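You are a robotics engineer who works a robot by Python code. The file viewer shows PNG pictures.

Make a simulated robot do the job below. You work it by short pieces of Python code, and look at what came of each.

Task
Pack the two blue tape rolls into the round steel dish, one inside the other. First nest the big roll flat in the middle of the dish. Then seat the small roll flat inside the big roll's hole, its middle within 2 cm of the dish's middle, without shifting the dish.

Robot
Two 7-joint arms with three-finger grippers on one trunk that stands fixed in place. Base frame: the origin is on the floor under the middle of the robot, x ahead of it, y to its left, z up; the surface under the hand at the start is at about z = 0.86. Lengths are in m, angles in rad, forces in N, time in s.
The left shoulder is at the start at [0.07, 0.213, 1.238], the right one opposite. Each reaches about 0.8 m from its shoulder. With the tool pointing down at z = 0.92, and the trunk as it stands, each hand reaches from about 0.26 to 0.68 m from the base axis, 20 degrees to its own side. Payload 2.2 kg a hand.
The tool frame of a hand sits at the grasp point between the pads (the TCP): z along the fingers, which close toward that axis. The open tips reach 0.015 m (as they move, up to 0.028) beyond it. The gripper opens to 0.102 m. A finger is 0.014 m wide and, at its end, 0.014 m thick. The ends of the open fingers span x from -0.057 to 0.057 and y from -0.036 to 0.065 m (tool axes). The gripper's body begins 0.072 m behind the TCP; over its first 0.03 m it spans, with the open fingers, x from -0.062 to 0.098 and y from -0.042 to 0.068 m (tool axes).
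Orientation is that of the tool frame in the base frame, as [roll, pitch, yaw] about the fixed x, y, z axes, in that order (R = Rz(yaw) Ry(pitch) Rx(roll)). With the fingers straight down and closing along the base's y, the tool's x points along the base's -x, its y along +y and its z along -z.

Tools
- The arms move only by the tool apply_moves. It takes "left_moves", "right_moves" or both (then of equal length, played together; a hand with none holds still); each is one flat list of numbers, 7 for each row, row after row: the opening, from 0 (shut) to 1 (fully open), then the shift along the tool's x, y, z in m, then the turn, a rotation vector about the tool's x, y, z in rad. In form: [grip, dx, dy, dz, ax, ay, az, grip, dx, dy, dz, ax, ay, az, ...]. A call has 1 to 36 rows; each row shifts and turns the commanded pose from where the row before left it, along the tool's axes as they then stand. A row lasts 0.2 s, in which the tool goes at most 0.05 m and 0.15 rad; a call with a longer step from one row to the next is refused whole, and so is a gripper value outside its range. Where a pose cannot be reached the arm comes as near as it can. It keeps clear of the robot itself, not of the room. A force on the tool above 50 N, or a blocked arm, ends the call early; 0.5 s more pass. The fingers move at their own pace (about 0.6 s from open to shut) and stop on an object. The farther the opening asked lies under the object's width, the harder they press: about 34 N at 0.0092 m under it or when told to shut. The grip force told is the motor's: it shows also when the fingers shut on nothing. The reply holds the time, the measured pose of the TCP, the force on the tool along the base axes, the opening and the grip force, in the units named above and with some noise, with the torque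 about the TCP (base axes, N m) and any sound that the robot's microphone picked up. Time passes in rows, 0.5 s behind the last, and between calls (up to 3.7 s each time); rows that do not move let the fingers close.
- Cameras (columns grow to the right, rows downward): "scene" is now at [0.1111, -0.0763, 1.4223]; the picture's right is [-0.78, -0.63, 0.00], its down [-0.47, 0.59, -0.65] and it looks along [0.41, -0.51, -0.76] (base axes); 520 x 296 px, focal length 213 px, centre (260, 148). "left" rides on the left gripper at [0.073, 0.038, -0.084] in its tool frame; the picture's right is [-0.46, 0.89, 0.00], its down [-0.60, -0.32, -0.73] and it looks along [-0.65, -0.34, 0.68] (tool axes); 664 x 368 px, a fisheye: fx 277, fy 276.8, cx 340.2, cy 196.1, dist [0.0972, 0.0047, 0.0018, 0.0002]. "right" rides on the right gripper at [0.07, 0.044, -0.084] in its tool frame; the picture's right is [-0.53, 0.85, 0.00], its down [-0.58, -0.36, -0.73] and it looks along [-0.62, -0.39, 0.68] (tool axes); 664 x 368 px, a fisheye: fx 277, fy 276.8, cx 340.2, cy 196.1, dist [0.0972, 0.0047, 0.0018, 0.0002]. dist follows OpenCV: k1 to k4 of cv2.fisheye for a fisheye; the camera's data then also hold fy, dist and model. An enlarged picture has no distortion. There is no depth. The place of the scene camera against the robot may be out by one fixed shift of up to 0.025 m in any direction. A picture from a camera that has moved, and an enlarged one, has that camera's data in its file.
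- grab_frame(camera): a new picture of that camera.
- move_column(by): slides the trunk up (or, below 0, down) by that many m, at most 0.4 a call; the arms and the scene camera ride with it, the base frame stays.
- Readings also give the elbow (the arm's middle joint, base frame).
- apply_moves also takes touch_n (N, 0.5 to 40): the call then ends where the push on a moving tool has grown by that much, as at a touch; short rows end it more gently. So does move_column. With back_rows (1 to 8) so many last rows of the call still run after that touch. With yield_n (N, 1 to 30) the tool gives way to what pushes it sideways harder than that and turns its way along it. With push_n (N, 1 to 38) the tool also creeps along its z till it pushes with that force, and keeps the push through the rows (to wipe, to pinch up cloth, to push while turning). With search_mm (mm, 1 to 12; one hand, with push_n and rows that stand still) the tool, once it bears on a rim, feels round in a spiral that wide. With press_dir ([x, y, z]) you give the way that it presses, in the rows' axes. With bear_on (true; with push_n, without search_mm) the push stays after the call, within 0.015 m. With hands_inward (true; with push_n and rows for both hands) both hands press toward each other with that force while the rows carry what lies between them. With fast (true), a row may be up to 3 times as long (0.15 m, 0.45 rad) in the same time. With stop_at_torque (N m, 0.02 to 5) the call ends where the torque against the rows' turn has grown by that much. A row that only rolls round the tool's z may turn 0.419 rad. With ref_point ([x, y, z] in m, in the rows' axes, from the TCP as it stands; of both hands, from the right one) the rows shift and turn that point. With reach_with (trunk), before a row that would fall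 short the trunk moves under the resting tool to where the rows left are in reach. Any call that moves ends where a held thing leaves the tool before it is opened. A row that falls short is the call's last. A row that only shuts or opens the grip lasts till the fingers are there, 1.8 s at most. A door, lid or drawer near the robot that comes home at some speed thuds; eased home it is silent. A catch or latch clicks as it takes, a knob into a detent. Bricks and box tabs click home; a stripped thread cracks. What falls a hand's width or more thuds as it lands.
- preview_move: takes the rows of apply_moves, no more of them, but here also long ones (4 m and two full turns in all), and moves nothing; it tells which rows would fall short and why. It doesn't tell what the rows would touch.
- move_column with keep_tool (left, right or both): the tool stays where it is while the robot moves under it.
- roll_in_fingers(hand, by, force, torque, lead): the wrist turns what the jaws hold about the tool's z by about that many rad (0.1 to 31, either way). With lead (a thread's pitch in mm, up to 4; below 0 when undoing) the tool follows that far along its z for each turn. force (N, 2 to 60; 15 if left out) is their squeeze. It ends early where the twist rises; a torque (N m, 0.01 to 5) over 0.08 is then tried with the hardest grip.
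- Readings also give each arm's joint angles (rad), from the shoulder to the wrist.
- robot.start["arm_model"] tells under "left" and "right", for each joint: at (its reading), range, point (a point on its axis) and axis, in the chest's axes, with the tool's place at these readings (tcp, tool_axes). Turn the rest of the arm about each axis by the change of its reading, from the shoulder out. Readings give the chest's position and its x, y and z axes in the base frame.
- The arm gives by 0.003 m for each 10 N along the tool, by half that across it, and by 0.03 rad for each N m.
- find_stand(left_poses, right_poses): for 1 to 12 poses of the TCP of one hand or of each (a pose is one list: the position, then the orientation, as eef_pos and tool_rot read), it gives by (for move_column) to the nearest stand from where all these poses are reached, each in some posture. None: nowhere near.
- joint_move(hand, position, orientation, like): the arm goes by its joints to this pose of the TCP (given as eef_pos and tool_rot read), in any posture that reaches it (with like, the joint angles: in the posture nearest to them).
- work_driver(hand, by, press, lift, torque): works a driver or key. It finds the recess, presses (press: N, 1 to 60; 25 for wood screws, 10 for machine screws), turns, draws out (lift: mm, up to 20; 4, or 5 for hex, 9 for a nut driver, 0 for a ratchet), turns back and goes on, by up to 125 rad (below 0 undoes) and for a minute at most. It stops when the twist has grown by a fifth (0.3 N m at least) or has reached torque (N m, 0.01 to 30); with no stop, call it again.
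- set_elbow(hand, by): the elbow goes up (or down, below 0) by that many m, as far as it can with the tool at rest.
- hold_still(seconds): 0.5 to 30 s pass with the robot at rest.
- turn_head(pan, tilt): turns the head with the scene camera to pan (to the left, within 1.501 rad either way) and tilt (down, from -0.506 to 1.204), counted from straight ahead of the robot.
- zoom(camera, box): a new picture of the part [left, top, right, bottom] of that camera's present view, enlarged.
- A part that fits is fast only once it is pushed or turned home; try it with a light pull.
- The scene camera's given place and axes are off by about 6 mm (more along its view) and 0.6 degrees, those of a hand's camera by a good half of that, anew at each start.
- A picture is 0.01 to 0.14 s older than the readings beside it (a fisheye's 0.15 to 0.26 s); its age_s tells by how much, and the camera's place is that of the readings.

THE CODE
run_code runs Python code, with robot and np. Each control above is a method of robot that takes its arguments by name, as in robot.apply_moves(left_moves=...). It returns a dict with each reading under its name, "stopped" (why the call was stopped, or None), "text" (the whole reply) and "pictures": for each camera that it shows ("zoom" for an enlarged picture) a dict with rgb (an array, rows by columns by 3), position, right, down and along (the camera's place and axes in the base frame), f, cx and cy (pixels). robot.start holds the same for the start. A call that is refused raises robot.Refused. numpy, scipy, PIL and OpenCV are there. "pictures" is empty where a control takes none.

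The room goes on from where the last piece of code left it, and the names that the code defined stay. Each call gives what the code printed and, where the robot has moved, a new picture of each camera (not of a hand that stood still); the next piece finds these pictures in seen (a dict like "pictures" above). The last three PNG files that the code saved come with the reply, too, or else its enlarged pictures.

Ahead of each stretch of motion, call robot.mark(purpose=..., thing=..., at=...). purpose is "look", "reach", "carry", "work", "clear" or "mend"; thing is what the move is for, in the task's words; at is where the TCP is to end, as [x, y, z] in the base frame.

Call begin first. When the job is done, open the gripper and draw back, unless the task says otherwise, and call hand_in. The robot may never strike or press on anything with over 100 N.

Request:
begin()

```text
The code runs in /workdir/runs/start0.
time: 0.0
left_eef_pos: [0.4063, -0.0742, 1.2235]
left_tool_rot: [-3.141, 0.001, -3.141]
left_force: [0.4, -0.1, -0.6]
left_moment: [0.01, -0.01, 0.0]
left_finger_gap: 0.0996
left_gripper_force: 0.0
left_joint angles: [1.991, 0.017, -1.421, 1.375, 1.963, -1.792, 1.435]
left_elbow: [0.3451, 0.1901, 1.362]
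right_eef_pos: [0.1525, -0.4628, 1.2085]
right_tool_rot: [-3.14, 0.0, -3.141]
right_force: [-0.6, 0.2, 0.1]
right_moment: [0.0, -0.01, 0.0]
right_finger_gap: 0.0996
right_gripper_force: 0.1
right_joint angles: [2.103, 0.007, 1.129, 2.175, 0.895, 1.583, 0.833]
right_elbow: [0.327, -0.2404, 1.4006]
trunk travel left (down, up): [-0.775, 0.165]
chest position: [-0.0003, -0.0008, 1.237]
chest axes: [[1.0, 0.0, 0.0], [0.0, 1.0, 0.0], [0.0, 0.0, 1.0]]
head pan, tilt: [-0.895, 0.859]
at 0 s; pictures: scene, right, left
```

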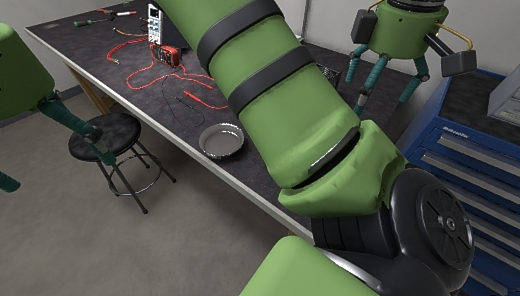

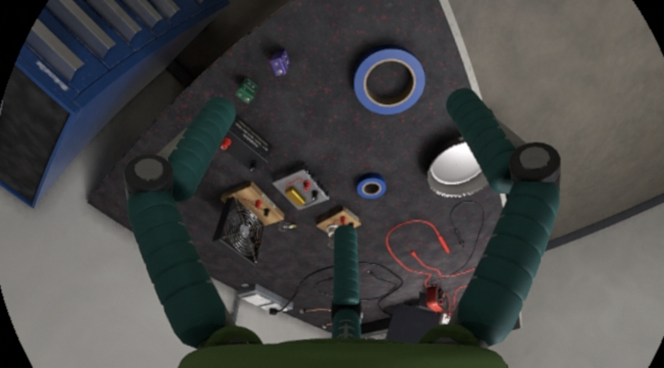

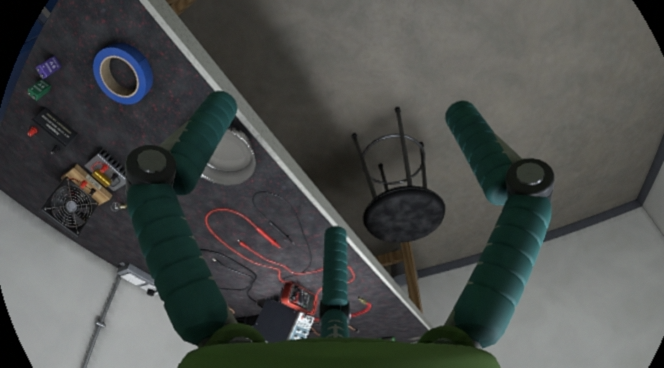

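```python
import numpy as np, cv2, json
from PIL import Image
print(robot.start.keys())
for k,v in robot.start['pictures'].items():
    print(k,{a:(b if a!='rgb' else b.shape) for a,b in v.items()})
print(robot.start['arm_model'])
print(robot.start['text'])
S0=robot.start['pictures']
for k in S0:
    im=Image.fromarray(S0[k]['rgb']); im=im.resize((im.width*2,im.height*2),Image.LANCZOS); im.save(f'{k}0.png')
```

```text
dict_keys(['stopped', 'text', 'time', 'left_eef_pos', 'left_tool_rot', 'left_force', 'left_moment', 'left_finger_gap', 'left_gripper_force', 'left_joint angles', 'left_elbow', 'right_eef_pos', 'right_tool_rot', 'right_force', 'right_moment', 'right_finger_gap', 'right_gripper_force', 'right_joint angles', 'right_elbow', 'trunk travel left (down, up)', 'chest position', 'chest axes', 'head pan, tilt', 'pictures', 'arm_model'])
scene {'position': array([ 0.1111, -0.0763,  1.4223]), 'right': array([-0.7805, -0.6252,  0.    ]), 'down': array([-0.4734,  0.591 , -0.6531]), 'along': array([ 0.4083, -0.5098, -0.7572]), 'f': 213.0, 'cx': 260.0, 'cy': 148.0, 'age_s': 0.036, 'rgb': (296, 520, 3)}
right {'position': array([ 0.083 , -0.4177,  1.2924]), 'right': array([ 5.355e-01,  8.445e-01, -3.000e-04]), 'down': array([ 0.5765, -0.3653,  0.7308]), 'along': array([ 0.6171, -0.3915, -0.6825]), 'f': 277.0, 'cx': 340.2, 'cy': 196.1, 'fy': 276.8, 'dist': array([0.0972, 0.0047, 0.0018, 0.0002]), 'model': 'fisheye', 'age_s': 0.228, 'rgb': (368, 664, 3)}
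left {'position': array([ 0.3345, -0.0335,  1.3076]), 'right': array([ 0.464 ,  0.8858, -0.    ]), 'down': array([ 0.605 , -0.3169,  0.7305]), 'along': array([ 0.6471, -0.3389, -0.6829]), 'f': 277.0, 'cx': 340.2, 'cy': 196.1, 'fy': 276.8, 'dist': array([0.0972, 0.0047, 0.0018, 0.0002]), 'model': 'fisheye', 'age_s': 0.201, 'rgb': (368, 664, 3)}
{'left': {'at': [1.99125, 0.0178, -1.4214, 1.37602, 1.9628, -1.79193, 1.43466], 'range': [[-1.15192, 2.96706], [-0.40143, 2.56563], [-2.56563, 2.56563], [0.03491, 2.51327], [-2.86234, 2.86234], [-2.00713, 2.00713], [-3.00197, 3.00197]], 'point': [[0.07, 0.1462, 0.0], [0.07, 0.2133, 0.0], [0.1526, 0.2149, 0.0369], [0.344, 0.1902, 0.1272], [0.3818, 0.1101, 0.1575], [0.407, -0.0729, 0.199], [0.407, -0.0729, 0.144]], 'axis': [[0.0, -1.0, 0.0], [-0.4082, 0.0, 0.9129], [-0.9128, -0.0177, -0.4081], [0.4061, -0.1489, -0.9016], [-0.1328, 0.9666, -0.2194], [-0.9907, -0.1361, 0.0001], [0.0001, 0.0, 1.0]], 'slides': [False, False, False, False, False, False, False], 'tcp': [0.4069, -0.0729, -0.0145], 'tool_axes': [[-1.0, -0.0004, 0.0001], [-0.0004, 1.0, 0.0], [-0.0001, 0.0, -1.0]]}, 'right': {'at': [2.10382, 0.00716, 1.12905, 2.17538, 0.895, 1.58214, 0.8327], 'range': [[-1.15192, 2.96706], [-0.40143, 2.56563], [-2.56563, 2.56563], [0.03491, 2.51327], [-2.86234, 2.86234], [-2.00713, 2.00713], [-3.00197, 3.00197]], 'point': [[0.07, -0.1462, 0.0], [0.07, -0.2133, 0.0], [0.1479, -0.2139, 0.046], [0.3233, -0.2414, 0.1638], [0.2801, -0.3222, 0.1827], [0.1527, -0.4623, 0.1849], [0.1527, -0.4623, 0.1299]], 'axis': [[0.0, -1.0, 0.0], [0.5082, 0.0, -0.8612], [0.8612, -0.0071, 0.5082], [0.4568, -0.4275, -0.7801], [-0.6729, -0.7397, 0.0113], [0.7397, -0.6729, 0.0001], [0.0001, 0.0, -1.0]], 'slides': [False, False, False, False, False, False, False], 'tcp':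 [0.1528, -0.4623, -0.0286], 'tool_axes': [[-1.0, 0.0, -0.0001], [0.0, 1.0, 0.0], [0.0001, 0.0, -1.0]]}}
time: 0.0
left_eef_pos: [0.4063, -0.0742, 1.2235]
left_tool_rot: [-3.141, 0.001, -3.141]
left_force: [0.4, -0.1, -0.6]
left_moment: [0.01, -0.01, 0.0]
left_finger_gap: 0.0996
left_gripper_force: 0.0
left_joint angles: [1.991, 0.017, -1.421, 1.375, 1.963, -1.792, 1.435]
left_elbow: [0.3451, 0.1901, 1.362]
right_eef_pos: [0.1525, -0.4628, 1.2085]
right_tool_rot: [-3.14, 0.0, -3.141]
right_force: [-0.6, 0.2, 0.1]
right_moment: [0.0, -0.01, 0.0]
right_finger_gap: 0.0996
right_gripper_force: 0.1
right_joint angles: [2.103, 0.007, 1.129, 2.175, 0.895, 1.583, 0.833]
right_elbow: [0.327, -0.2404, 1.4006]
trunk travel left (down, up): [-0.775, 0.165]
chest position: [-0.0003, -0.0008, 1.237]
chest axes: [[1.0, 0.0, 0.0], [0.0, 1.0, 0.0], [0.0, 0.0, 1.0]]
head pan, tilt: [-0.895, 0.859]
at 0 s; pictures: scene0.png, right0.png, left0.png
```

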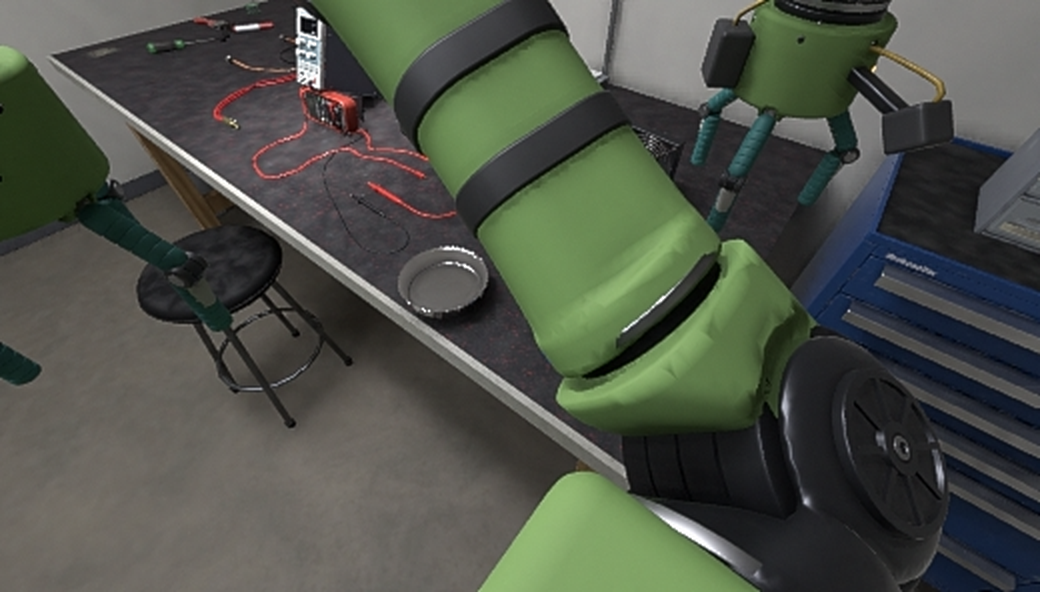

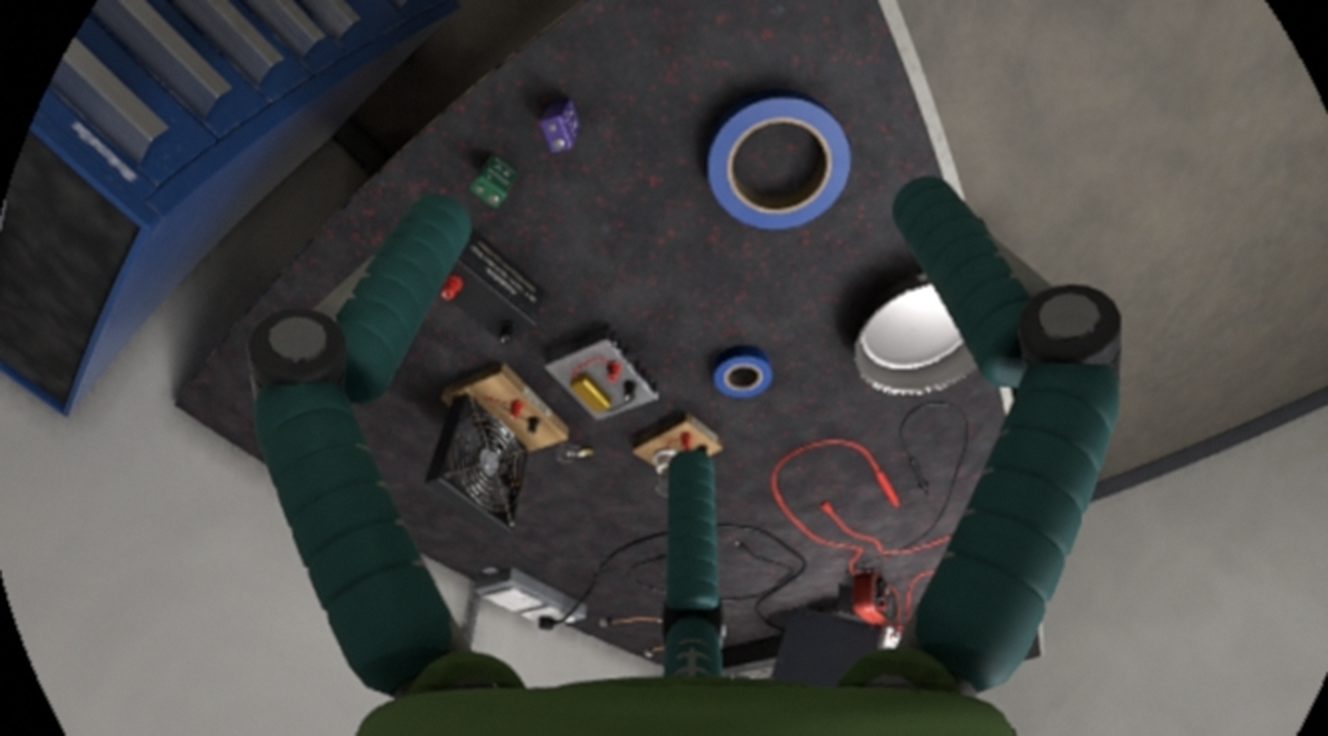

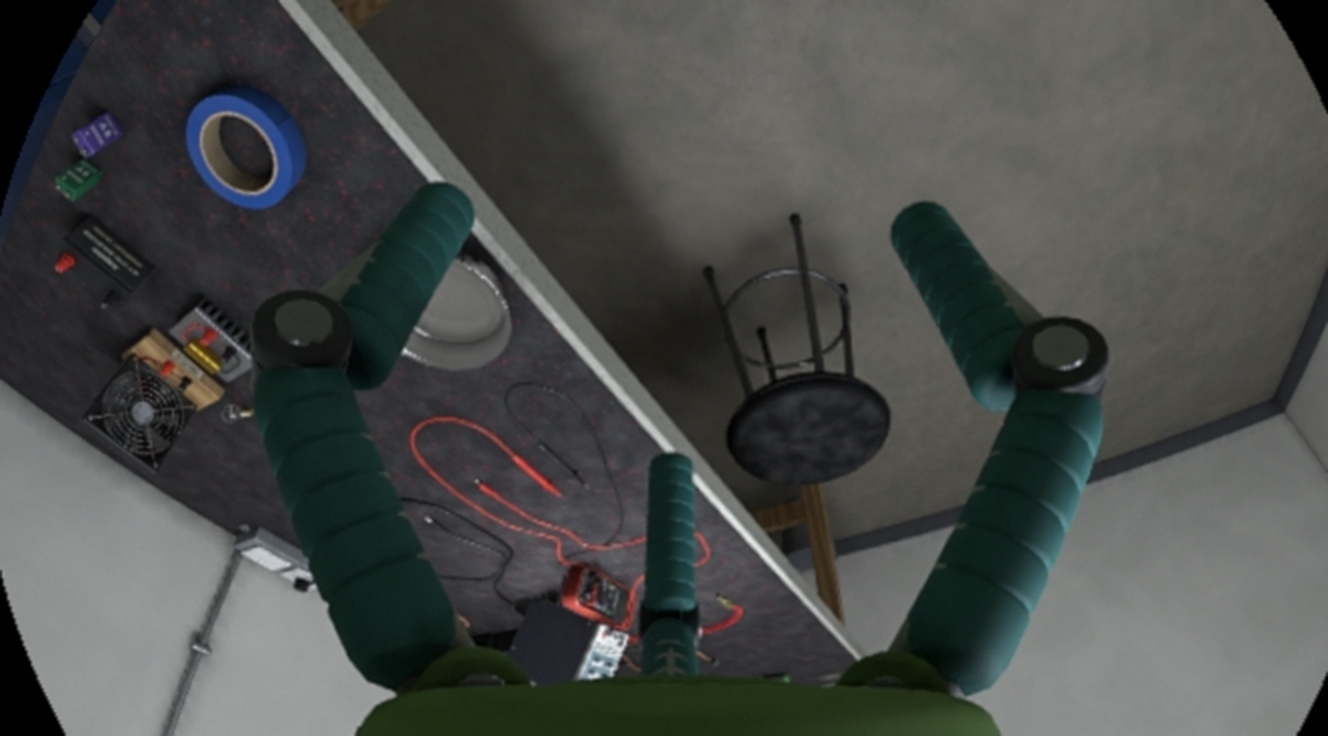

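```python
Z={}
def zoom(cam,box,name):
    r=robot.zoom(camera=cam,box=box)
    p=r['pictures']['zoom']; Z[name]=p
    print(name,{a:(b if a!='rgb' else b.shape) for a,b in p.items()})
    Image.fromarray(p['rgb']).save(name+'.png')
    return p
zoom('right',[335,30,445,130],'r_big')
zoom('right',[335,155,410,220],'r_small')
zoom('right',[410,120,510,210],'r_dish')
```

```text
r_big {'position': array([ 0.083 , -0.4177,  1.2924]), 'right': array([ 5.355e-01,  8.445e-01, -3.000e-04]), 'down': array([ 0.5765, -0.3653,  0.7308]), 'along': array([ 0.6171, -0.3915, -0.6825]), 'f': 1474.4, 'cx': 30.1, 'cy': 1012.7, 'age_s': 0.228, 'rgb': (664, 664, 3)}
r_small {'position': array([ 0.083 , -0.4177,  1.2924]), 'right': array([ 5.355e-01,  8.445e-01, -3.000e-04]), 'down': array([ 0.5765, -0.3653,  0.7308]), 'along': array([ 0.6171, -0.3915, -0.6825]), 'f': 2404.9, 'cx': 44.9, 'cy': 408.1, 'age_s': 0.228, 'rgb': (664, 664, 3)}
r_dish {'position': array([ 0.083 , -0.4177,  1.2924]), 'right': array([ 5.355e-01,  8.445e-01, -3.000e-04]), 'down': array([ 0.5765, -0.3653,  0.7308]), 'along': array([ 0.6171, -0.3915, -0.6825]), 'f': 1541.7, 'cx': -394.8, 'cy': 526.8, 'age_s': 0.228, 'rgb': (664, 664, 3)}
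at 0 s; pictures: r_big.png, r_small.png, r_dish.png
```

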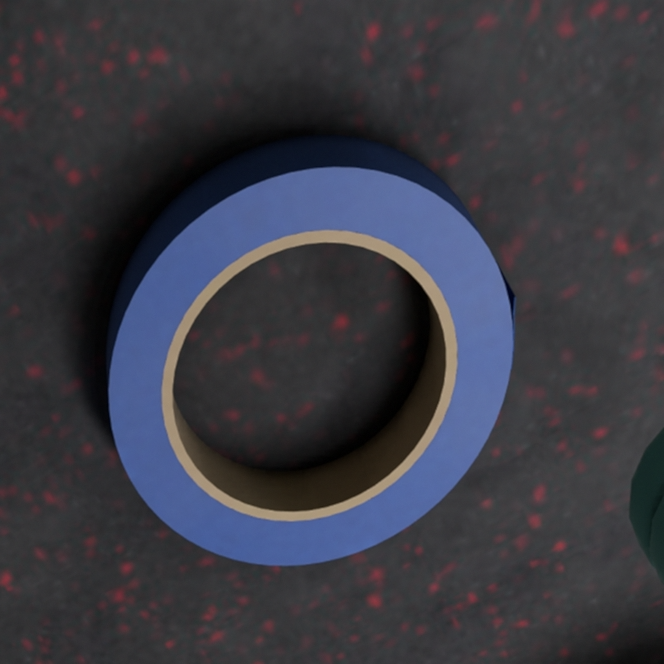

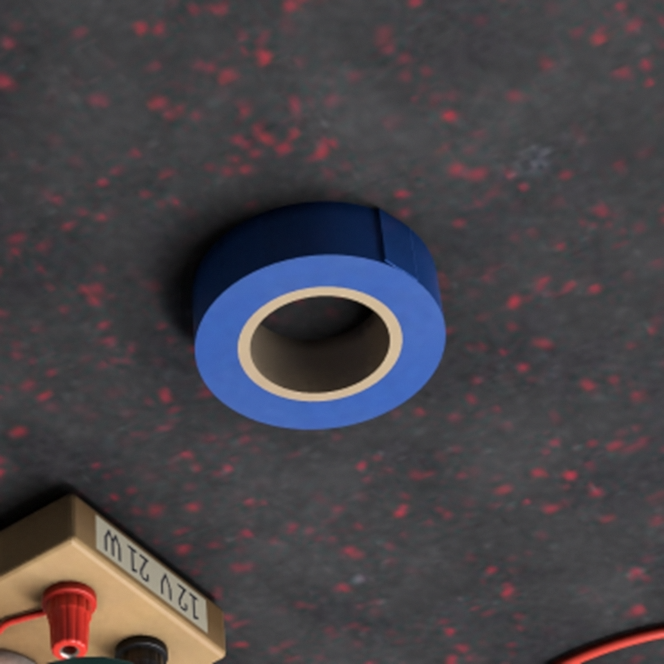

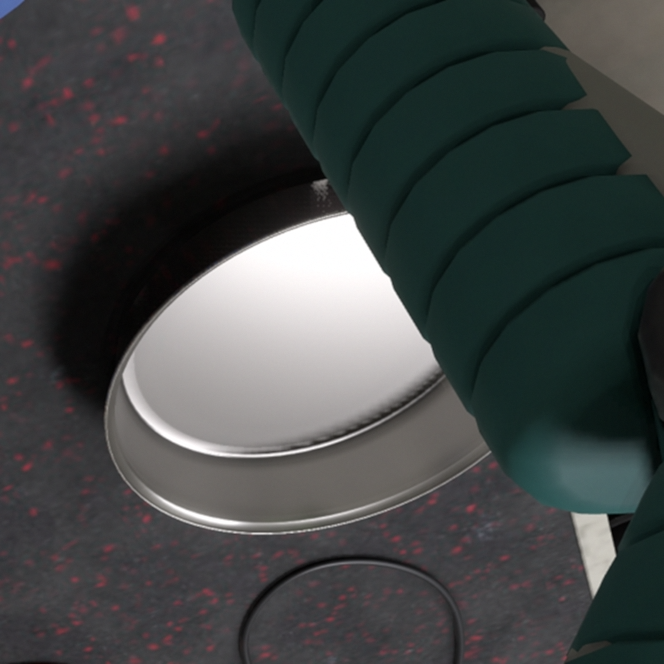

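```python
zoom('left',[75,30,170,115],'l_big')
zoom('left',[180,110,275,195],'l_dish')
zoom('scene',[185,110,260,172],'s_dish')
```

```text
l_big {'position': array([ 0.3345, -0.0335,  1.3076]), 'right': array([ 0.464 ,  0.8858, -0.    ]), 'down': array([ 0.605 , -0.3169,  0.7305]), 'along': array([ 0.6471, -0.3389, -0.6829]), 'f': 965.7, 'cx': 1330.4, 'cy': 907.8, 'age_s': 0.201, 'rgb': (664, 664, 3)}
l_dish {'position': array([ 0.3345, -0.0335,  1.3076]), 'right': array([ 0.464 ,  0.8858, -0.    ]), 'down': array([ 0.605 , -0.3169,  0.7305]), 'along': array([ 0.6471, -0.3389, -0.6829]), 'f': 1636.8, 'cx': 1054.4, 'cy': 618.9, 'age_s': 0.201, 'rgb': (664, 664, 3)}
s_dish {'position': array([ 0.1111, -0.0763,  1.4223]), 'right': array([-0.7805, -0.6252,  0.    ]), 'down': array([-0.4734,  0.591 , -0.6531]), 'along': array([ 0.4083, -0.5098, -0.7572]), 'f': 1017.0, 'cx': 439.0, 'cy': 181.4, 'age_s': 0.036, 'rgb': (296, 520, 3)}
at 0 s; pictures: l_big.png, l_dish.png, s_dish.png
```

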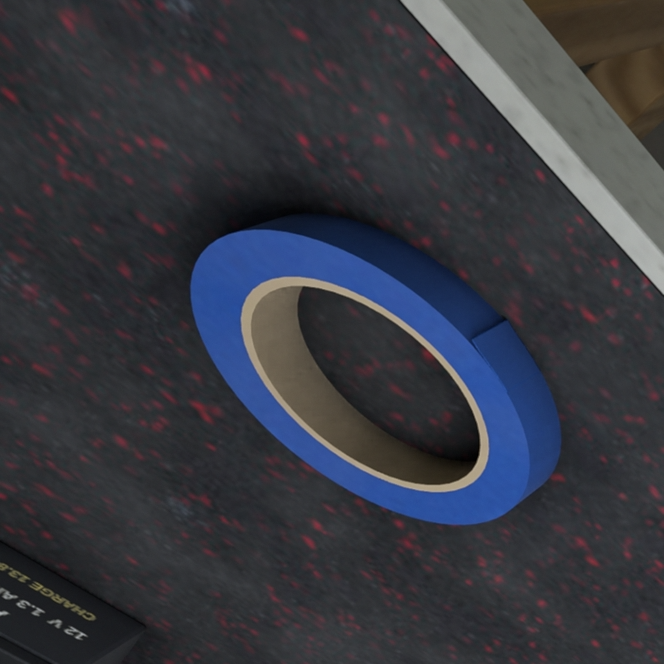

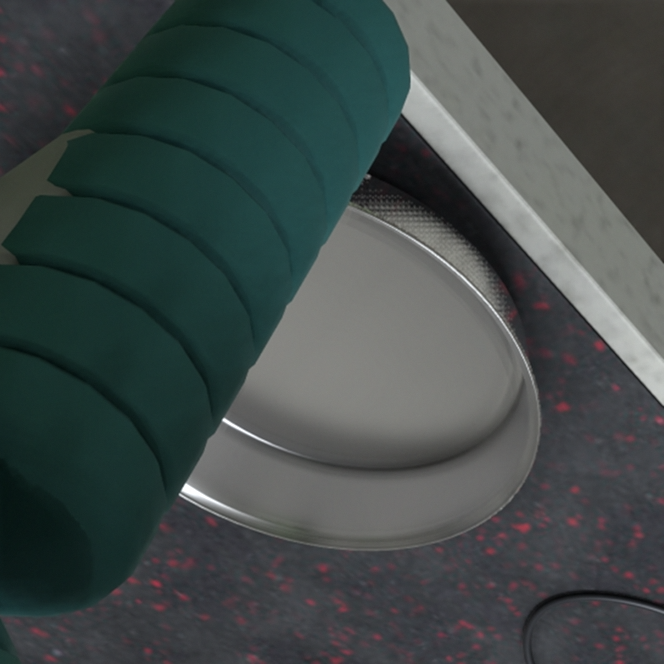

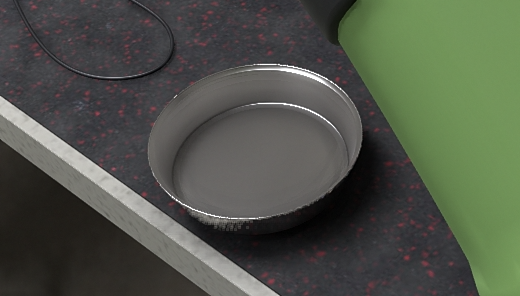

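```python
from scipy.optimize import least_squares
from scipy.spatial.transform import Rotation as Rot
def rays(p,uv):
    uv=np.atleast_2d(np.array(uv,float))
    if p.get('model')=='fisheye':
        K=np.array([[p['f'],0,p['cx']],[0,p['fy'],p['cy']],[0,0,1]])
        n=cv2.fisheye.undistortPoints(uv.reshape(-1,1,2),K,np.array(p['dist'])).reshape(-1,2)
    else:
        n=(uv-[p['cx'],p['cy']])/p['f']
    d=n[:,:1]*p['right']+n[:,1:]*p['down']+p['along']
    return d/np.linalg.norm(d,axis=1,keepdims=True)
def onz(p,uv,z):
    d=rays(p,uv); t=(z-p['position'][2])/d[:,2]
    return p['position']+d*t[:,None]
def proj(p,X):
    X=np.atleast_2d(X)-p['position']
    c=np.stack([X@p['right'],X@p['down'],X@p['along']],1)
    if p.get('model')=='fisheye':
        r=np.hypot(c[:,0],c[:,1]); th=np.arctan2(r,c[:,2]); k=p['dist']
        td=th*(1+k[0]*th**2+k[1]*th**4+k[2]*th**6+k[3]*th**8)
        return np.stack([p['cx']+p['f']*td*c[:,0]/r,p['cy']+p['fy']*td*c[:,1]/r],1)
    return np.stack([p['cx']+p['f']*c[:,0]/c[:,2],p['cy']+p['f']*c[:,1]/c[:,2]],1)
def circ(P):
    P=P[:,:2]
    A=np.c_[2*P,np.ones(len(P))]; b=(P**2).sum(1)
    s=np.linalg.lstsq(A,b,rcond=None)[0]; c=s[:2]; r=np.sqrt(s[2]+c@c)
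    f=least_squares(lambda q:np.linalg.norm(P-q[:2],axis=1)-q[2],[*c,r],loss='soft_l1',f_scale=0.0003)
    return f.x, np.std(f.fun)
def top_contours(name,bmin):
    im=Z[name]['rgb'].astype(int)
    m=((im[...,2]>bmin)&(im[...,2]-im[...,0]>40)).astype(np.uint8)
    m=cv2.morphologyEx(m,cv2.MORPH_OPEN,np.ones((3,3),np.uint8))
    cs,h=cv2.findContours(m,cv2.RETR_CCOMP,cv2.CHAIN_APPROX_NONE)
    cs=sorted(cs,key=cv2.contourArea,reverse=True)
    return cs[0][:,0].astype(float),cs[1][:,0].astype(float)
C={}
for n,b in [('r_big',120),('l_big',125),('r_small',130)]:
    o,i=top_contours(n,b); C[n]=(o,i)
    for z in [0.86,0.875,0.885,0.895]:
        print(n,z,circ(onz(Z[n],o,z)),circ(onz(Z[n],i,z)))
```

```text
r_big 0.86 (array([ 0.2887526 , -0.45119908,  0.05852982]), np.float64(0.00011336561035923787)) (array([ 0.2888009 , -0.45131691,  0.04343844]), np.float64(9.371143756930152e-05))
r_big 0.875 (array([ 0.28161499, -0.45003686,  0.05649943]), np.float64(0.0001094310325264574)) (array([ 0.2816616 , -0.4501507 ,  0.04193155]), np.float64(9.046030125068028e-05))
r_big 0.885 (array([ 0.27685659, -0.44926205,  0.05514583]), np.float64(0.00010680808038964044)) (array([ 0.27690207, -0.44937323,  0.04092695]), np.float64(8.829289716805759e-05))
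r_big 0.895 (array([ 0.27209819, -0.44848725,  0.05379224]), np.float64(0.00010418520832263541)) (array([ 0.27214255, -0.44859576,  0.03992236]), np.float64(8.612550860949831e-05))
l_big 0.86 (array([ 0.27728482, -0.47148421,  0.05854642]), np.float64(0.0004237667319588021)) (array([ 0.27714943, -0.47178102,  0.04343937]), np.float64(0.00013487854836962445))
l_big 0.875 (array([ 0.27920417, -0.45680481,  0.05658543]), np.float64(0.000409165861304868)) (array([ 0.27907135, -0.45709337,  0.04198374]), np.float64(0.00013035822127550564))
l_big 0.885 (array([ 0.28048371, -0.44701858,  0.05527809]), np.float64(0.0003994428369966385)) (array([ 0.28035263, -0.4473016 ,  0.04101332]), np.float64(0.0001273446838728507))
l_big 0.895 (array([ 0.28176323, -0.43723237,  0.05397073]), np.float64(0.0003897288502803266)) (array([ 0.28163391, -0.43750983,  0.04004289]), np.float64(0.00012433115765665413))
r_small 0.86 (array([ 0.49160103, -0.59354805,  0.03175188]), np.float64(0.0001772698306977518)) (array([ 0.49159802, -0.59364629,  0.02120463]), np.float64(9.40832623933315e-05))
r_small 0.875 (array([ 0.47742652, -0.58744736,  0.03065054]), np.float64(0.00017109730801721028)) (array([ 0.4774237 , -0.5875427 ,  0.02046908]), np.float64(9.08194990298055e-05))
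r_small 0.885 (array([ 0.46797684, -0.58338025,  0.02991632]), np.float64(0.0001669832768591635)) (array([ 0.46797416, -0.58347364,  0.01997871]), np.float64(8.864365718288211e-05))
r_small 0.895 (array([ 0.45852717, -0.57931314,  0.02918209]), np.float64(0.00016287004524251467)) (array([ 0.45852462, -0.57940458,  0.01948835]), np.float64(8.646781564098723e-05))
at 0 s; pictures: none, as the robot has not moved
```

```python
rim_r=[(350,211),(300,223),(250,245),(200,274),(160,308),(130,346),(110,390),(105,425),(112,462),(140,499),(190,524),(250,534),(320,529),(390,508),(450,479),(488,453)]
rim_l=[(352,205),(400,229),(450,265),(490,306),(520,352),(538,400),(540,435),(530,470),(500,512),(450,540),(390,549),(320,546),(250,528),(185,498)]
rim_s=[(148,152),(155,122),(180,95),(215,74),(270,64),(320,74),(350,98),(362,135),(352,168),(320,198),(280,214),(240,219),(200,213),(165,190)]
for z in [0.875,0.885,0.89,0.895,0.90]:
    print(z,[np.round(circ(onz(Z[n],pts,z))[0],4) for n,pts in [('r_dish',rim_r),('l_dish',rim_l),('s_dish',rim_s)]],[np.round(circ(onz(Z[n],pts,z))[1],4) for n,pts in [('r_dish',rim_r),('l_dish',rim_l),('s_dish',rim_s)]])
fl_r=[(123,378),(135,410),(165,440),(200,454),(250,458),(300,452),(350,435),(400,408),(440,378)]
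fl_l=[(225,422),(270,445),(320,462),(380,470),(440,465),(490,440),(520,400)]
fl_s=[(173,170),(185,138),(215,114),(265,103),(310,110),(340,133),(348,155)]
for z in [0.855,0.86,0.865,0.87]:
    print(z,[np.round(circ(onz(Z[n],pts,z))[0],4) for n,pts in [('r_dish',fl_r),('l_dish',fl_l),('s_dish',fl_s)]])
# core inner edges
def core_inner(name):
    im=Z[name]['rgb'].astype(int)
    m=((im[...,0]>135)&(im[...,0]-im[...,2]>20)&(im[...,1]>110)).astype(np.uint8)
    cs,h=cv2.findContours(m,cv2.RETR_CCOMP,cv2.CHAIN_APPROX_NONE)
    out=[]
    for c in sorted(cs,key=cv2.contourArea,reverse=True)[:4]:
        out.append(c[:,0].astype(float))
    return out
for n,z in [('r_big',0.883),('r_small',0.878)]:
    for c in core_inner(n): 
        if len(c)>50: print(n,len(c),circ(onz(Z[n],c,z)))
# bottoms
def fit_bottom(name,ztop,pts,c):
    f=least_squares(lambda q:np.linalg.norm(onz(Z[name],pts,q[0])[:,:2]-c[:2],axis=1)-c[2],[0.86])
    return f.x,f.fun
cb=circ(onz(Z['l_big'],C['l_big'][0],0.883))[0]
print(fit_bottom('l_big',0.883,[(320,213),(400,241),(460,280),(510,321),(545,378),(561,435)],cb))
cb=circ(onz(Z['r_big'],C['r_big'][0],0.883))[0]
print(fit_bottom('r_big',0.883,[(330,134),(250,150),(400,149)],cb))
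cs_=circ(onz(Z['r_small'],C['r_small'][0],0.878))[0]; print(cs_)
print(fit_bottom('r_small',0.878,[(320,201),(260,213),(380,209),(415,233)],cs_))
```

```text
0.875 [array([ 0.5375, -0.3965,  0.0788]), array([ 0.5241, -0.4186,  0.0788]), array([ 0.539 , -0.3946,  0.0784])] [np.float64(0.0002), np.float64(0.0004), np.float64(0.0005)]
0.885 [array([ 0.5266, -0.397 ,  0.0769]), array([ 0.5198, -0.4097,  0.0769]), array([ 0.5312, -0.3888,  0.0769])] [np.float64(0.0002), np.float64(0.0004), np.float64(0.0005)]
0.89 [array([ 0.5212, -0.3973,  0.076 ]), array([ 0.5176, -0.4053,  0.076 ]), array([ 0.5273, -0.3859,  0.0762])] [np.float64(0.0002), np.float64(0.0004), np.float64(0.0005)]
0.895 [array([ 0.5157, -0.3975,  0.075 ]), array([ 0.5154, -0.4008,  0.0751]), array([ 0.5234, -0.383 ,  0.0755])] [np.float64(0.0002), np.float64(0.0004), np.float64(0.0005)]
0.9 [array([ 0.5103, -0.3978,  0.0741]), array([ 0.5132, -0.3964,  0.0742]), array([ 0.5195, -0.3801,  0.0748])] [np.float64(0.0002), np.float64(0.0004), np.float64(0.0005)]
0.855 [array([ 0.5281, -0.3993,  0.0624]), array([ 0.519 , -0.4086,  0.0664]), array([ 0.532 , -0.388 ,  0.0657])]
0.86 [array([ 0.523 , -0.3995,  0.0617]), array([ 0.517 , -0.4045,  0.0657]), array([ 0.5283, -0.3853,  0.0651])]
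0.865 [array([ 0.5179, -0.3997,  0.061 ]), array([ 0.515 , -0.4003,  0.065 ]), array([ 0.5246, -0.3825,  0.0646])]
0.87 [array([ 0.5128, -0.3999,  0.0603]), array([ 0.5129, -0.3962,  0.0642]), array([ 0.5209, -0.3798,  0.064 ])]
r_big 820 (array([ 0.27777492, -0.44947432,  0.04036252]), np.float64(8.616494474867978e-05))
r_big 770 (array([ 0.27782312, -0.44952339,  0.03796708]), np.float64(8.796396906470459e-05))
r_small 393 (array([ 0.47455978, -0.58631341,  0.01960511]), np.float64(0.0001300157045009435))
r_small 343 (array([ 0.47461379, -0.58626986,  0.01718604]), np.float64(8.72562431003568e-05))
r_small 618 (array([ 0.53406139, -0.68518603,  0.02215475]), np.float64(0.00885947587553602))
r_small 283 (array([ 0.53324535, -0.81383814,  0.14996556]), np.float64(0.0038967326768868595))
(array([0.8576847]), array([ 2.82619672e-04, -1.08430946e-03, -1.09435187e-03,  1.65915198e-03,
        1.32700070e-04, -1.39388497e-05]))
(array([0.85751129]), array([ 6.16386443e-05, -2.98681736e-04,  4.12553343e-04]))
[ 0.47459162 -0.58622723  0.03043028]
(array([0.85891841]), array([-2.39405733e-04, -7.79448086e-05,  4.07137341e-04, -3.02084532e-05]))
at 0 s; pictures: none, as the robot has not moved
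```

```python
def Rm(rpy): return Rot.from_euler('xyz',rpy).as_matrix()
st=robot.start
Rt=Rm(st['right_tool_rot']); Pt=np.array(st['right_eef_pos'])
p=S0['right']
print('cam in tool',Rt.T@(p['position']-Pt),Rt.T@p['right'],Rt.T@p['down'],Rt.T@p['along'])
im=cv2.resize(p['rgb'],None,fx=2,fy=2,interpolation=cv2.INTER_CUBIC)
for a in [90,210,330]:
    u=np.array([np.cos(np.radians(a)),np.sin(np.radians(a)),0])
    for z in [0.008,-0.005,-0.02,-0.03]:
        c=u*(0.0498+0.007)+[0,0,z]
        X=Pt+Rt@c
        d=X-p['position']; d/=np.linalg.norm(d); e1=np.cross(d,[0,0,1]); e1/=np.linalg.norm(e1); e2=np.cross(d,e1)
        t=np.linspace(0,2*np.pi,40)
        q=proj(p,X+0.007*(np.cos(t)[:,None]*e1+np.sin(t)[:,None]*e2))*2+0.5
        cv2.polylines(im,[q.round().astype(np.int32)],True,(255,255,0),1)
Image.fromarray(im).save('fing.png')
down=[-np.pi,0,-np.pi]
poses=[[0.279,-0.449,0.89]+down,[0.513,-0.398,0.89]+down,[0.513,-0.398,0.98]+down,[0.475,-0.586,0.888]+down,[0.475,-0.586,0.98]+down]
print(robot.find_stand(right_poses=poses)['text'])
def rows_to(pts,g=0.3):
    out=[];cur=Pt.copy()
    for q in pts:
        d=Rt.T@(np.array(q[:3])-cur); out+=[g,*d,0,0,0]; cur=np.array(q[:3])
    return [float(x) for x in out]
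print(robot.preview_move(right_moves=rows_to([[0.279,-0.449,0.98],poses[0],[0.279,-0.449,0.98],poses[2],poses[1],poses[2],poses[4],poses[3]]))['text'])
```

```text
cam in tool [ 0.06947326  0.0450075  -0.08397179] [-0.5360004   0.84418189 -0.00104449] [-0.5762834  -0.36680505 -0.73021673] [-0.61686787 -0.39077818  0.68312324]
by: -0.1
every row is in reach
at 0 s; pictures: scene, fing.png
```

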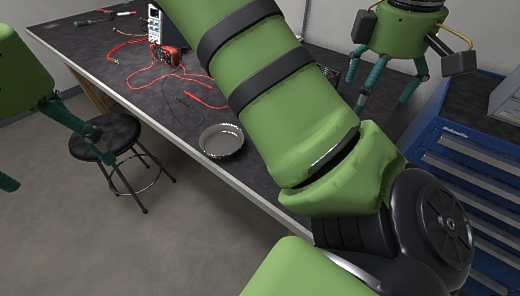

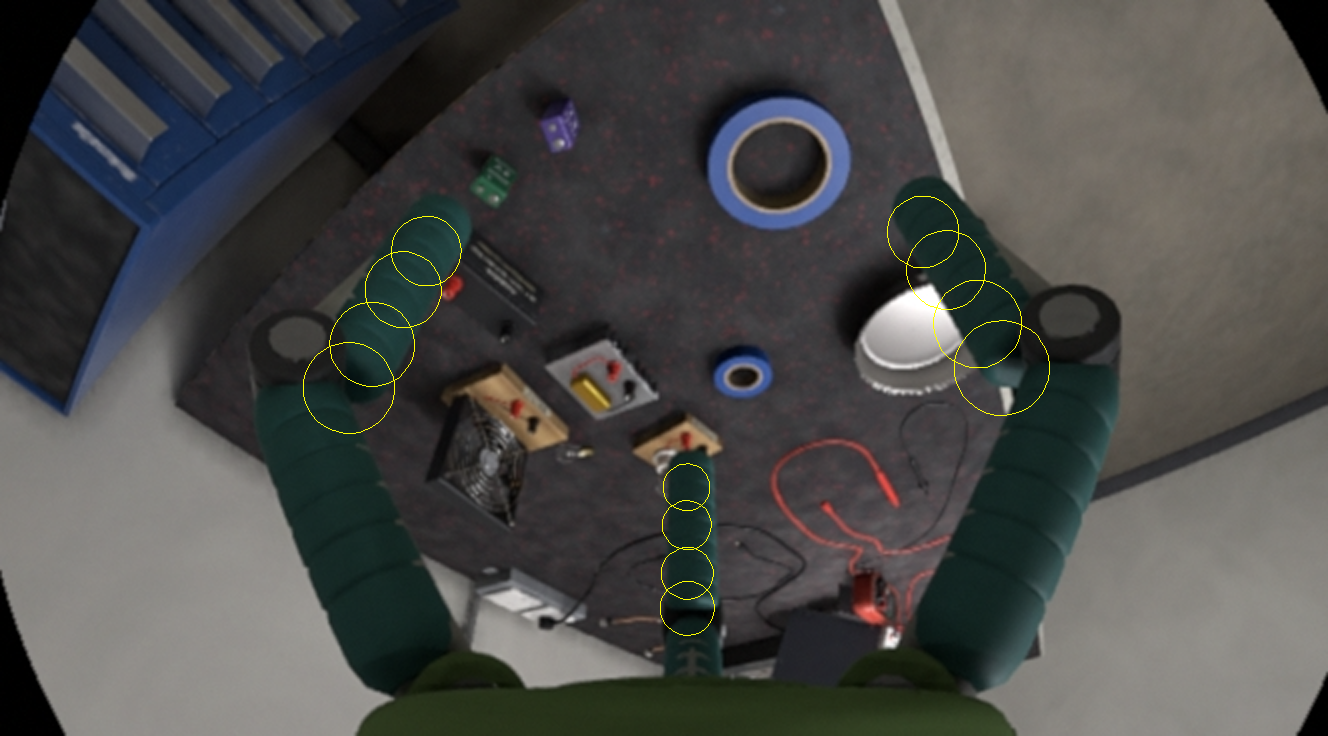

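```python
zoom('right',[120,85,250,215],'r_fL')
zoom('right',[435,75,565,205],'r_fR')
zoom('scene',[335,25,435,120],'s_hand')
```

```text
r_fL {'position': array([ 0.083 , -0.4177,  1.2924]), 'right': array([ 5.355e-01,  8.445e-01, -3.000e-04]), 'down': array([ 0.5765, -0.3653,  0.7308]), 'along': array([ 0.6171, -0.3915, -0.6825]), 'f': 1027.8, 'cx': 1007.3, 'cy': 544.9, 'age_s': 0.228, 'rgb': (664, 664, 3)}
r_fR {'position': array([ 0.083 , -0.4177,  1.2924]), 'right': array([ 5.355e-01,  8.445e-01, -3.000e-04]), 'down': array([ 0.5765, -0.3653,  0.7308]), 'along': array([ 0.6171, -0.3915, -0.6825]), 'f': 997.5, 'cx': -351.3, 'cy': 586.5, 'age_s': 0.228, 'rgb': (664, 664, 3)}
s_hand {'position': array([ 0.1111, -0.0763,  1.4223]), 'right': array([-0.7805, -0.6252,  0.    ]), 'down': array([-0.4734,  0.591 , -0.6531]), 'along': array([ 0.4083, -0.5098, -0.7572]), 'f': 663.7, 'cx': -129.5, 'cy': 383.2, 'age_s': 0.036, 'rgb': (296, 520, 3)}
at 0 s; pictures: r_fL.png, r_fR.png, s_hand.png
```

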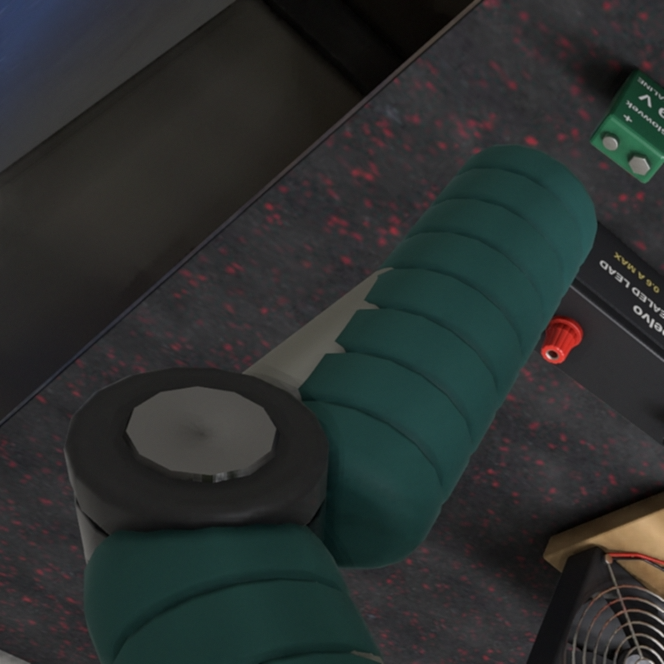

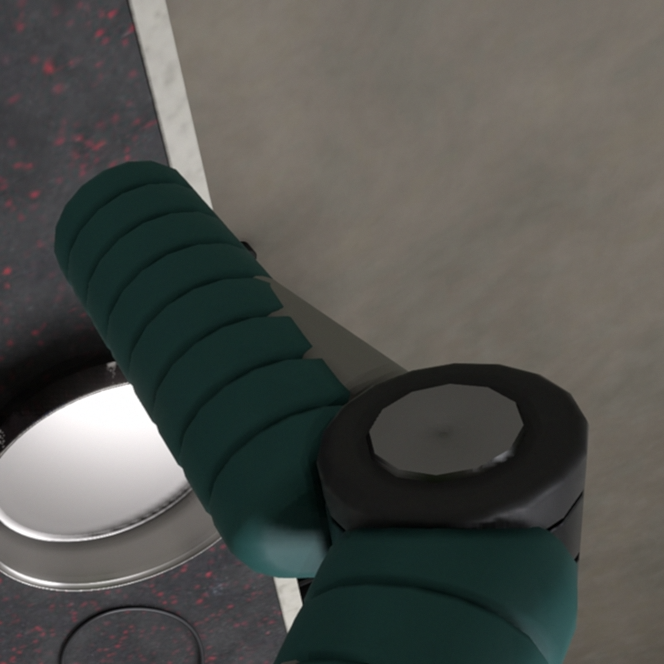

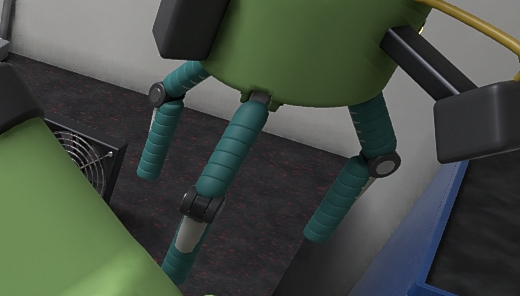

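```python
zoom('scene',[30,90,130,175],'s_lf')
zoom('right',[305,215,390,345],'r_fM')
zoom('scene',[390,50,445,110],'s_rf')
```

```text
s_lf {'position': array([ 0.1111, -0.0763,  1.4223]), 'right': array([-0.7805, -0.6252,  0.    ]), 'down': array([-0.4734,  0.591 , -0.6531]), 'along': array([ 0.4083, -0.5098, -0.7572]), 'f': 741.8, 'cx': 886.8, 'cy': 202.0, 'age_s': 0.036, 'rgb': (296, 520, 3)}
r_fM {'position': array([ 0.083 , -0.4177,  1.2924]), 'right': array([ 5.355e-01,  8.445e-01, -3.000e-04]), 'down': array([ 0.5765, -0.3653,  0.7308]), 'along': array([ 0.6171, -0.3915, -0.6825]), 'f': 1292.4, 'cx': 294.6, 'cy': -88.5, 'age_s': 0.228, 'rgb': (664, 664, 3)}
s_rf {'position': array([ 0.1111, -0.0763,  1.4223]), 'right': array([-0.7805, -0.6252,  0.    ]), 'down': array([-0.4734,  0.591 , -0.6531]), 'along': array([ 0.4083, -0.5098, -0.7572]), 'f': 1050.9, 'cx': -517.0, 'cy': 483.5, 'age_s': 0.036, 'rgb': (296, 520, 3)}
at 0 s; pictures: s_lf.png, r_fM.png, s_rf.png
```

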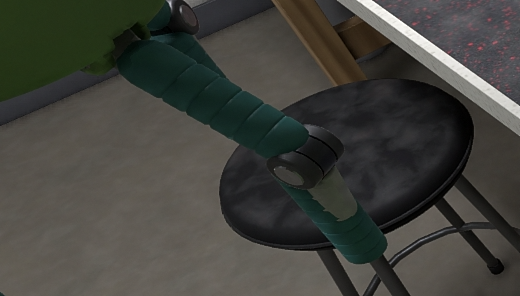

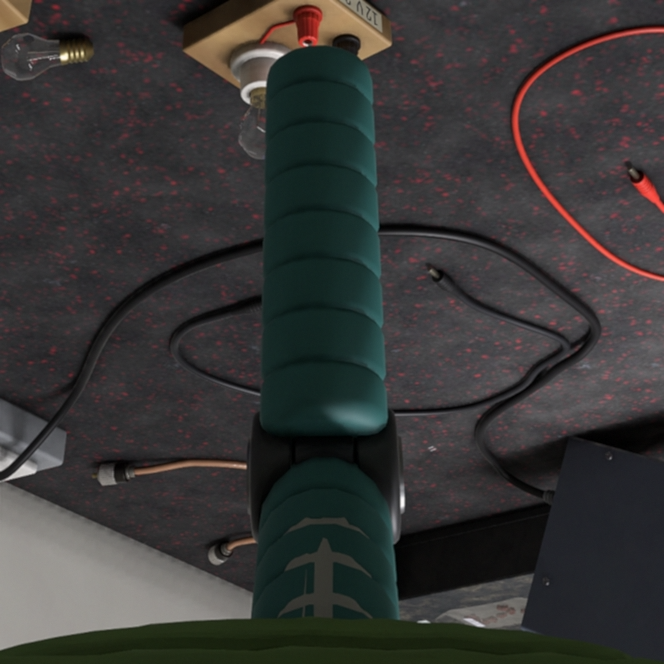

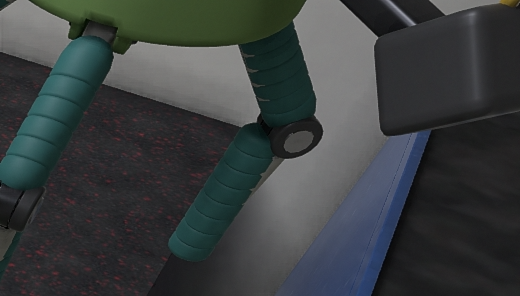

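```python
R0=Rm([-np.pi,0,-np.pi])
last=robot.start
def pos(r=None): return np.array((r or last)['right_eef_pos'])
def show(r):
    print('stopped',r['stopped']); 
    for k in ['time','right_eef_pos','right_tool_rot','right_force','right_moment','right_finger_gap','right_gripper_force','right_joint angles','right_elbow','chest position']:
        print(' ',k,r.get(k))
    for l in r['text'].split('\n'):
        if not l.startswith(('left_','right_','time','chest','head','trunk')): print('  >',l)
def bez(ctrl,n):
    ctrl=np.array(ctrl,float); t=np.linspace(0,1,400)
    P=ctrl[None].repeat(len(t),0)
    while P.shape[1]>1: P=P[:,:-1]*(1-t)[:,None,None]+P[:,1:]*t[:,None,None]
    P=P[:,0]; s=np.r_[0,np.cumsum(np.linalg.norm(np.diff(P,axis=0),axis=1))]
    u=np.linspace(0,1,n+1)[1:]; e=0.25*u+0.75*(0.5-0.5*np.cos(np.pi*u))
    return np.stack([np.interp(e*s[-1],s,P[:,k]) for k in range(3)],1)
def mkrows(start,pts,grips):
    pts=np.array(pts,float); grips=np.broadcast_to(grips,(len(pts),))
    d=np.diff(np.vstack([start,pts]),axis=0)
    assert np.linalg.norm(d,axis=1).max()<0.0495, np.linalg.norm(d,axis=1).max()
    out=[]
    for g,x in zip(grips,d): out+=[float(g),*[float(v) for v in R0.T@x],0.,0.,0.]
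    return out
cmd=np.array([0.1526,-0.4630,1.2085])
tgt=np.array([0.278,-0.449,0.95])
pts=bez([cmd,[0.26,-0.451,1.13],[0.278,-0.449,1.05],tgt],10)
rows=mkrows(cmd,pts,np.r_[np.linspace(0.9,0.3,6),[0.3]*4])
print(robot.preview_move(right_moves=rows)['text'])
robot.mark(purpose='reach',thing='big blue tape roll',at=[0.278,-0.449,0.895])
last=robot.apply_moves(right_moves=rows); cmd=tgt.copy(); show(last)
```

```text
every row is in reach
stopped None
  time 2.6
  right_eef_pos [0.2762, -0.4501, 0.952]
  right_tool_rot [3.141, 0.002, -3.141]
  right_force [-0.3, 0.3, -0.1]
  right_moment [0.0, 0.03, 0.0]
  right_finger_gap 0.029
  right_gripper_force 0.0
  right_joint angles [1.548, -0.157, 1.822, 2.166, 1.735, 1.375, 1.114]
  right_elbow [0.373, -0.1956, 1.2234]
  chest position [-0.0007, 0.0002, 1.2382]
  > right joints allow a turn about the tool's z of: [1.92, -4.189]
at 3 s; pictures: scene, right
```

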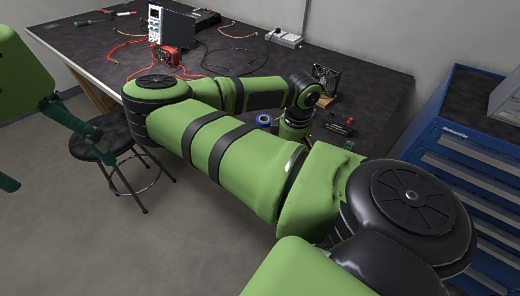

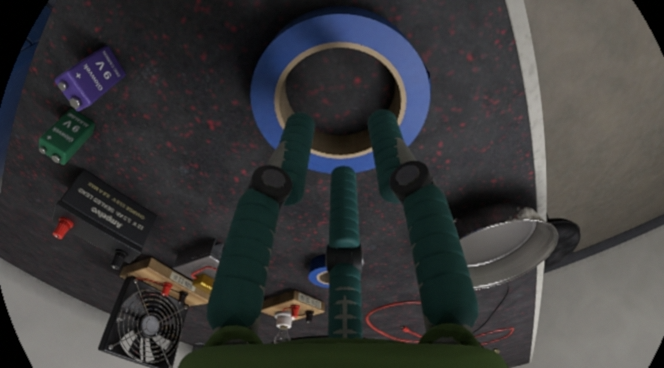

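```python
r=robot.grab_frame(camera='right'); show(r) if 'right_eef_pos' in r else print(r['text'])
S1=r['pictures']['right']; print({a:(b if a!='rgb' else b.shape) for a,b in S1.items()})
zoom('right',[240,5,440,205],'r_big1')
zoom('right',[270,100,420,250],'r_f1')
zoom('right',[440,185,590,305],'r_dish1')
```

```text
taken
{'position': array([ 0.2069, -0.406 ,  1.0363]), 'right': array([0.5339, 0.8455, 0.0038]), 'down': array([ 0.5761, -0.3671,  0.7303]), 'along': array([ 0.6189, -0.3877, -0.683 ]), 'f': 277.0, 'cx': 340.2, 'cy': 196.1, 'fy': 276.8, 'dist': array([0.0972, 0.0047, 0.0018, 0.0002]), 'model': 'fisheye', 'age_s': 0.225, 'rgb': (368, 664, 3)}
r_big1 {'position': array([ 0.2069, -0.406 ,  1.0363]), 'right': array([0.5339, 0.8455, 0.0038]), 'down': array([ 0.5761, -0.3671,  0.7303]), 'along': array([ 0.6189, -0.3877, -0.683 ]), 'f': 787.2, 'cx': 332.5, 'cy': 636.4, 'age_s': 0.225, 'rgb': (664, 664, 3)}
r_f1 {'position': array([ 0.2069, -0.406 ,  1.0363]), 'right': array([0.5339, 0.8455, 0.0038]), 'down': array([ 0.5761, -0.3671,  0.7303]), 'along': array([ 0.6189, -0.3877, -0.683 ]), 'f': 1170.2, 'cx': 309.9, 'cy': 427.8, 'age_s': 0.225, 'rgb': (664, 664, 3)}
r_dish1 {'position': array([ 0.2069, -0.406 ,  1.0363]), 'right': array([0.5339, 0.8455, 0.0038]), 'down': array([ 0.5761, -0.3671,  0.7303]), 'along': array([ 0.6189, -0.3877, -0.683 ]), 'f': 828.9, 'cx': -308.3, 'cy': 140.4, 'age_s': 0.225, 'rgb': (664, 664, 3)}
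at 3 s; pictures: r_big1.png, r_f1.png, r_dish1.png
```

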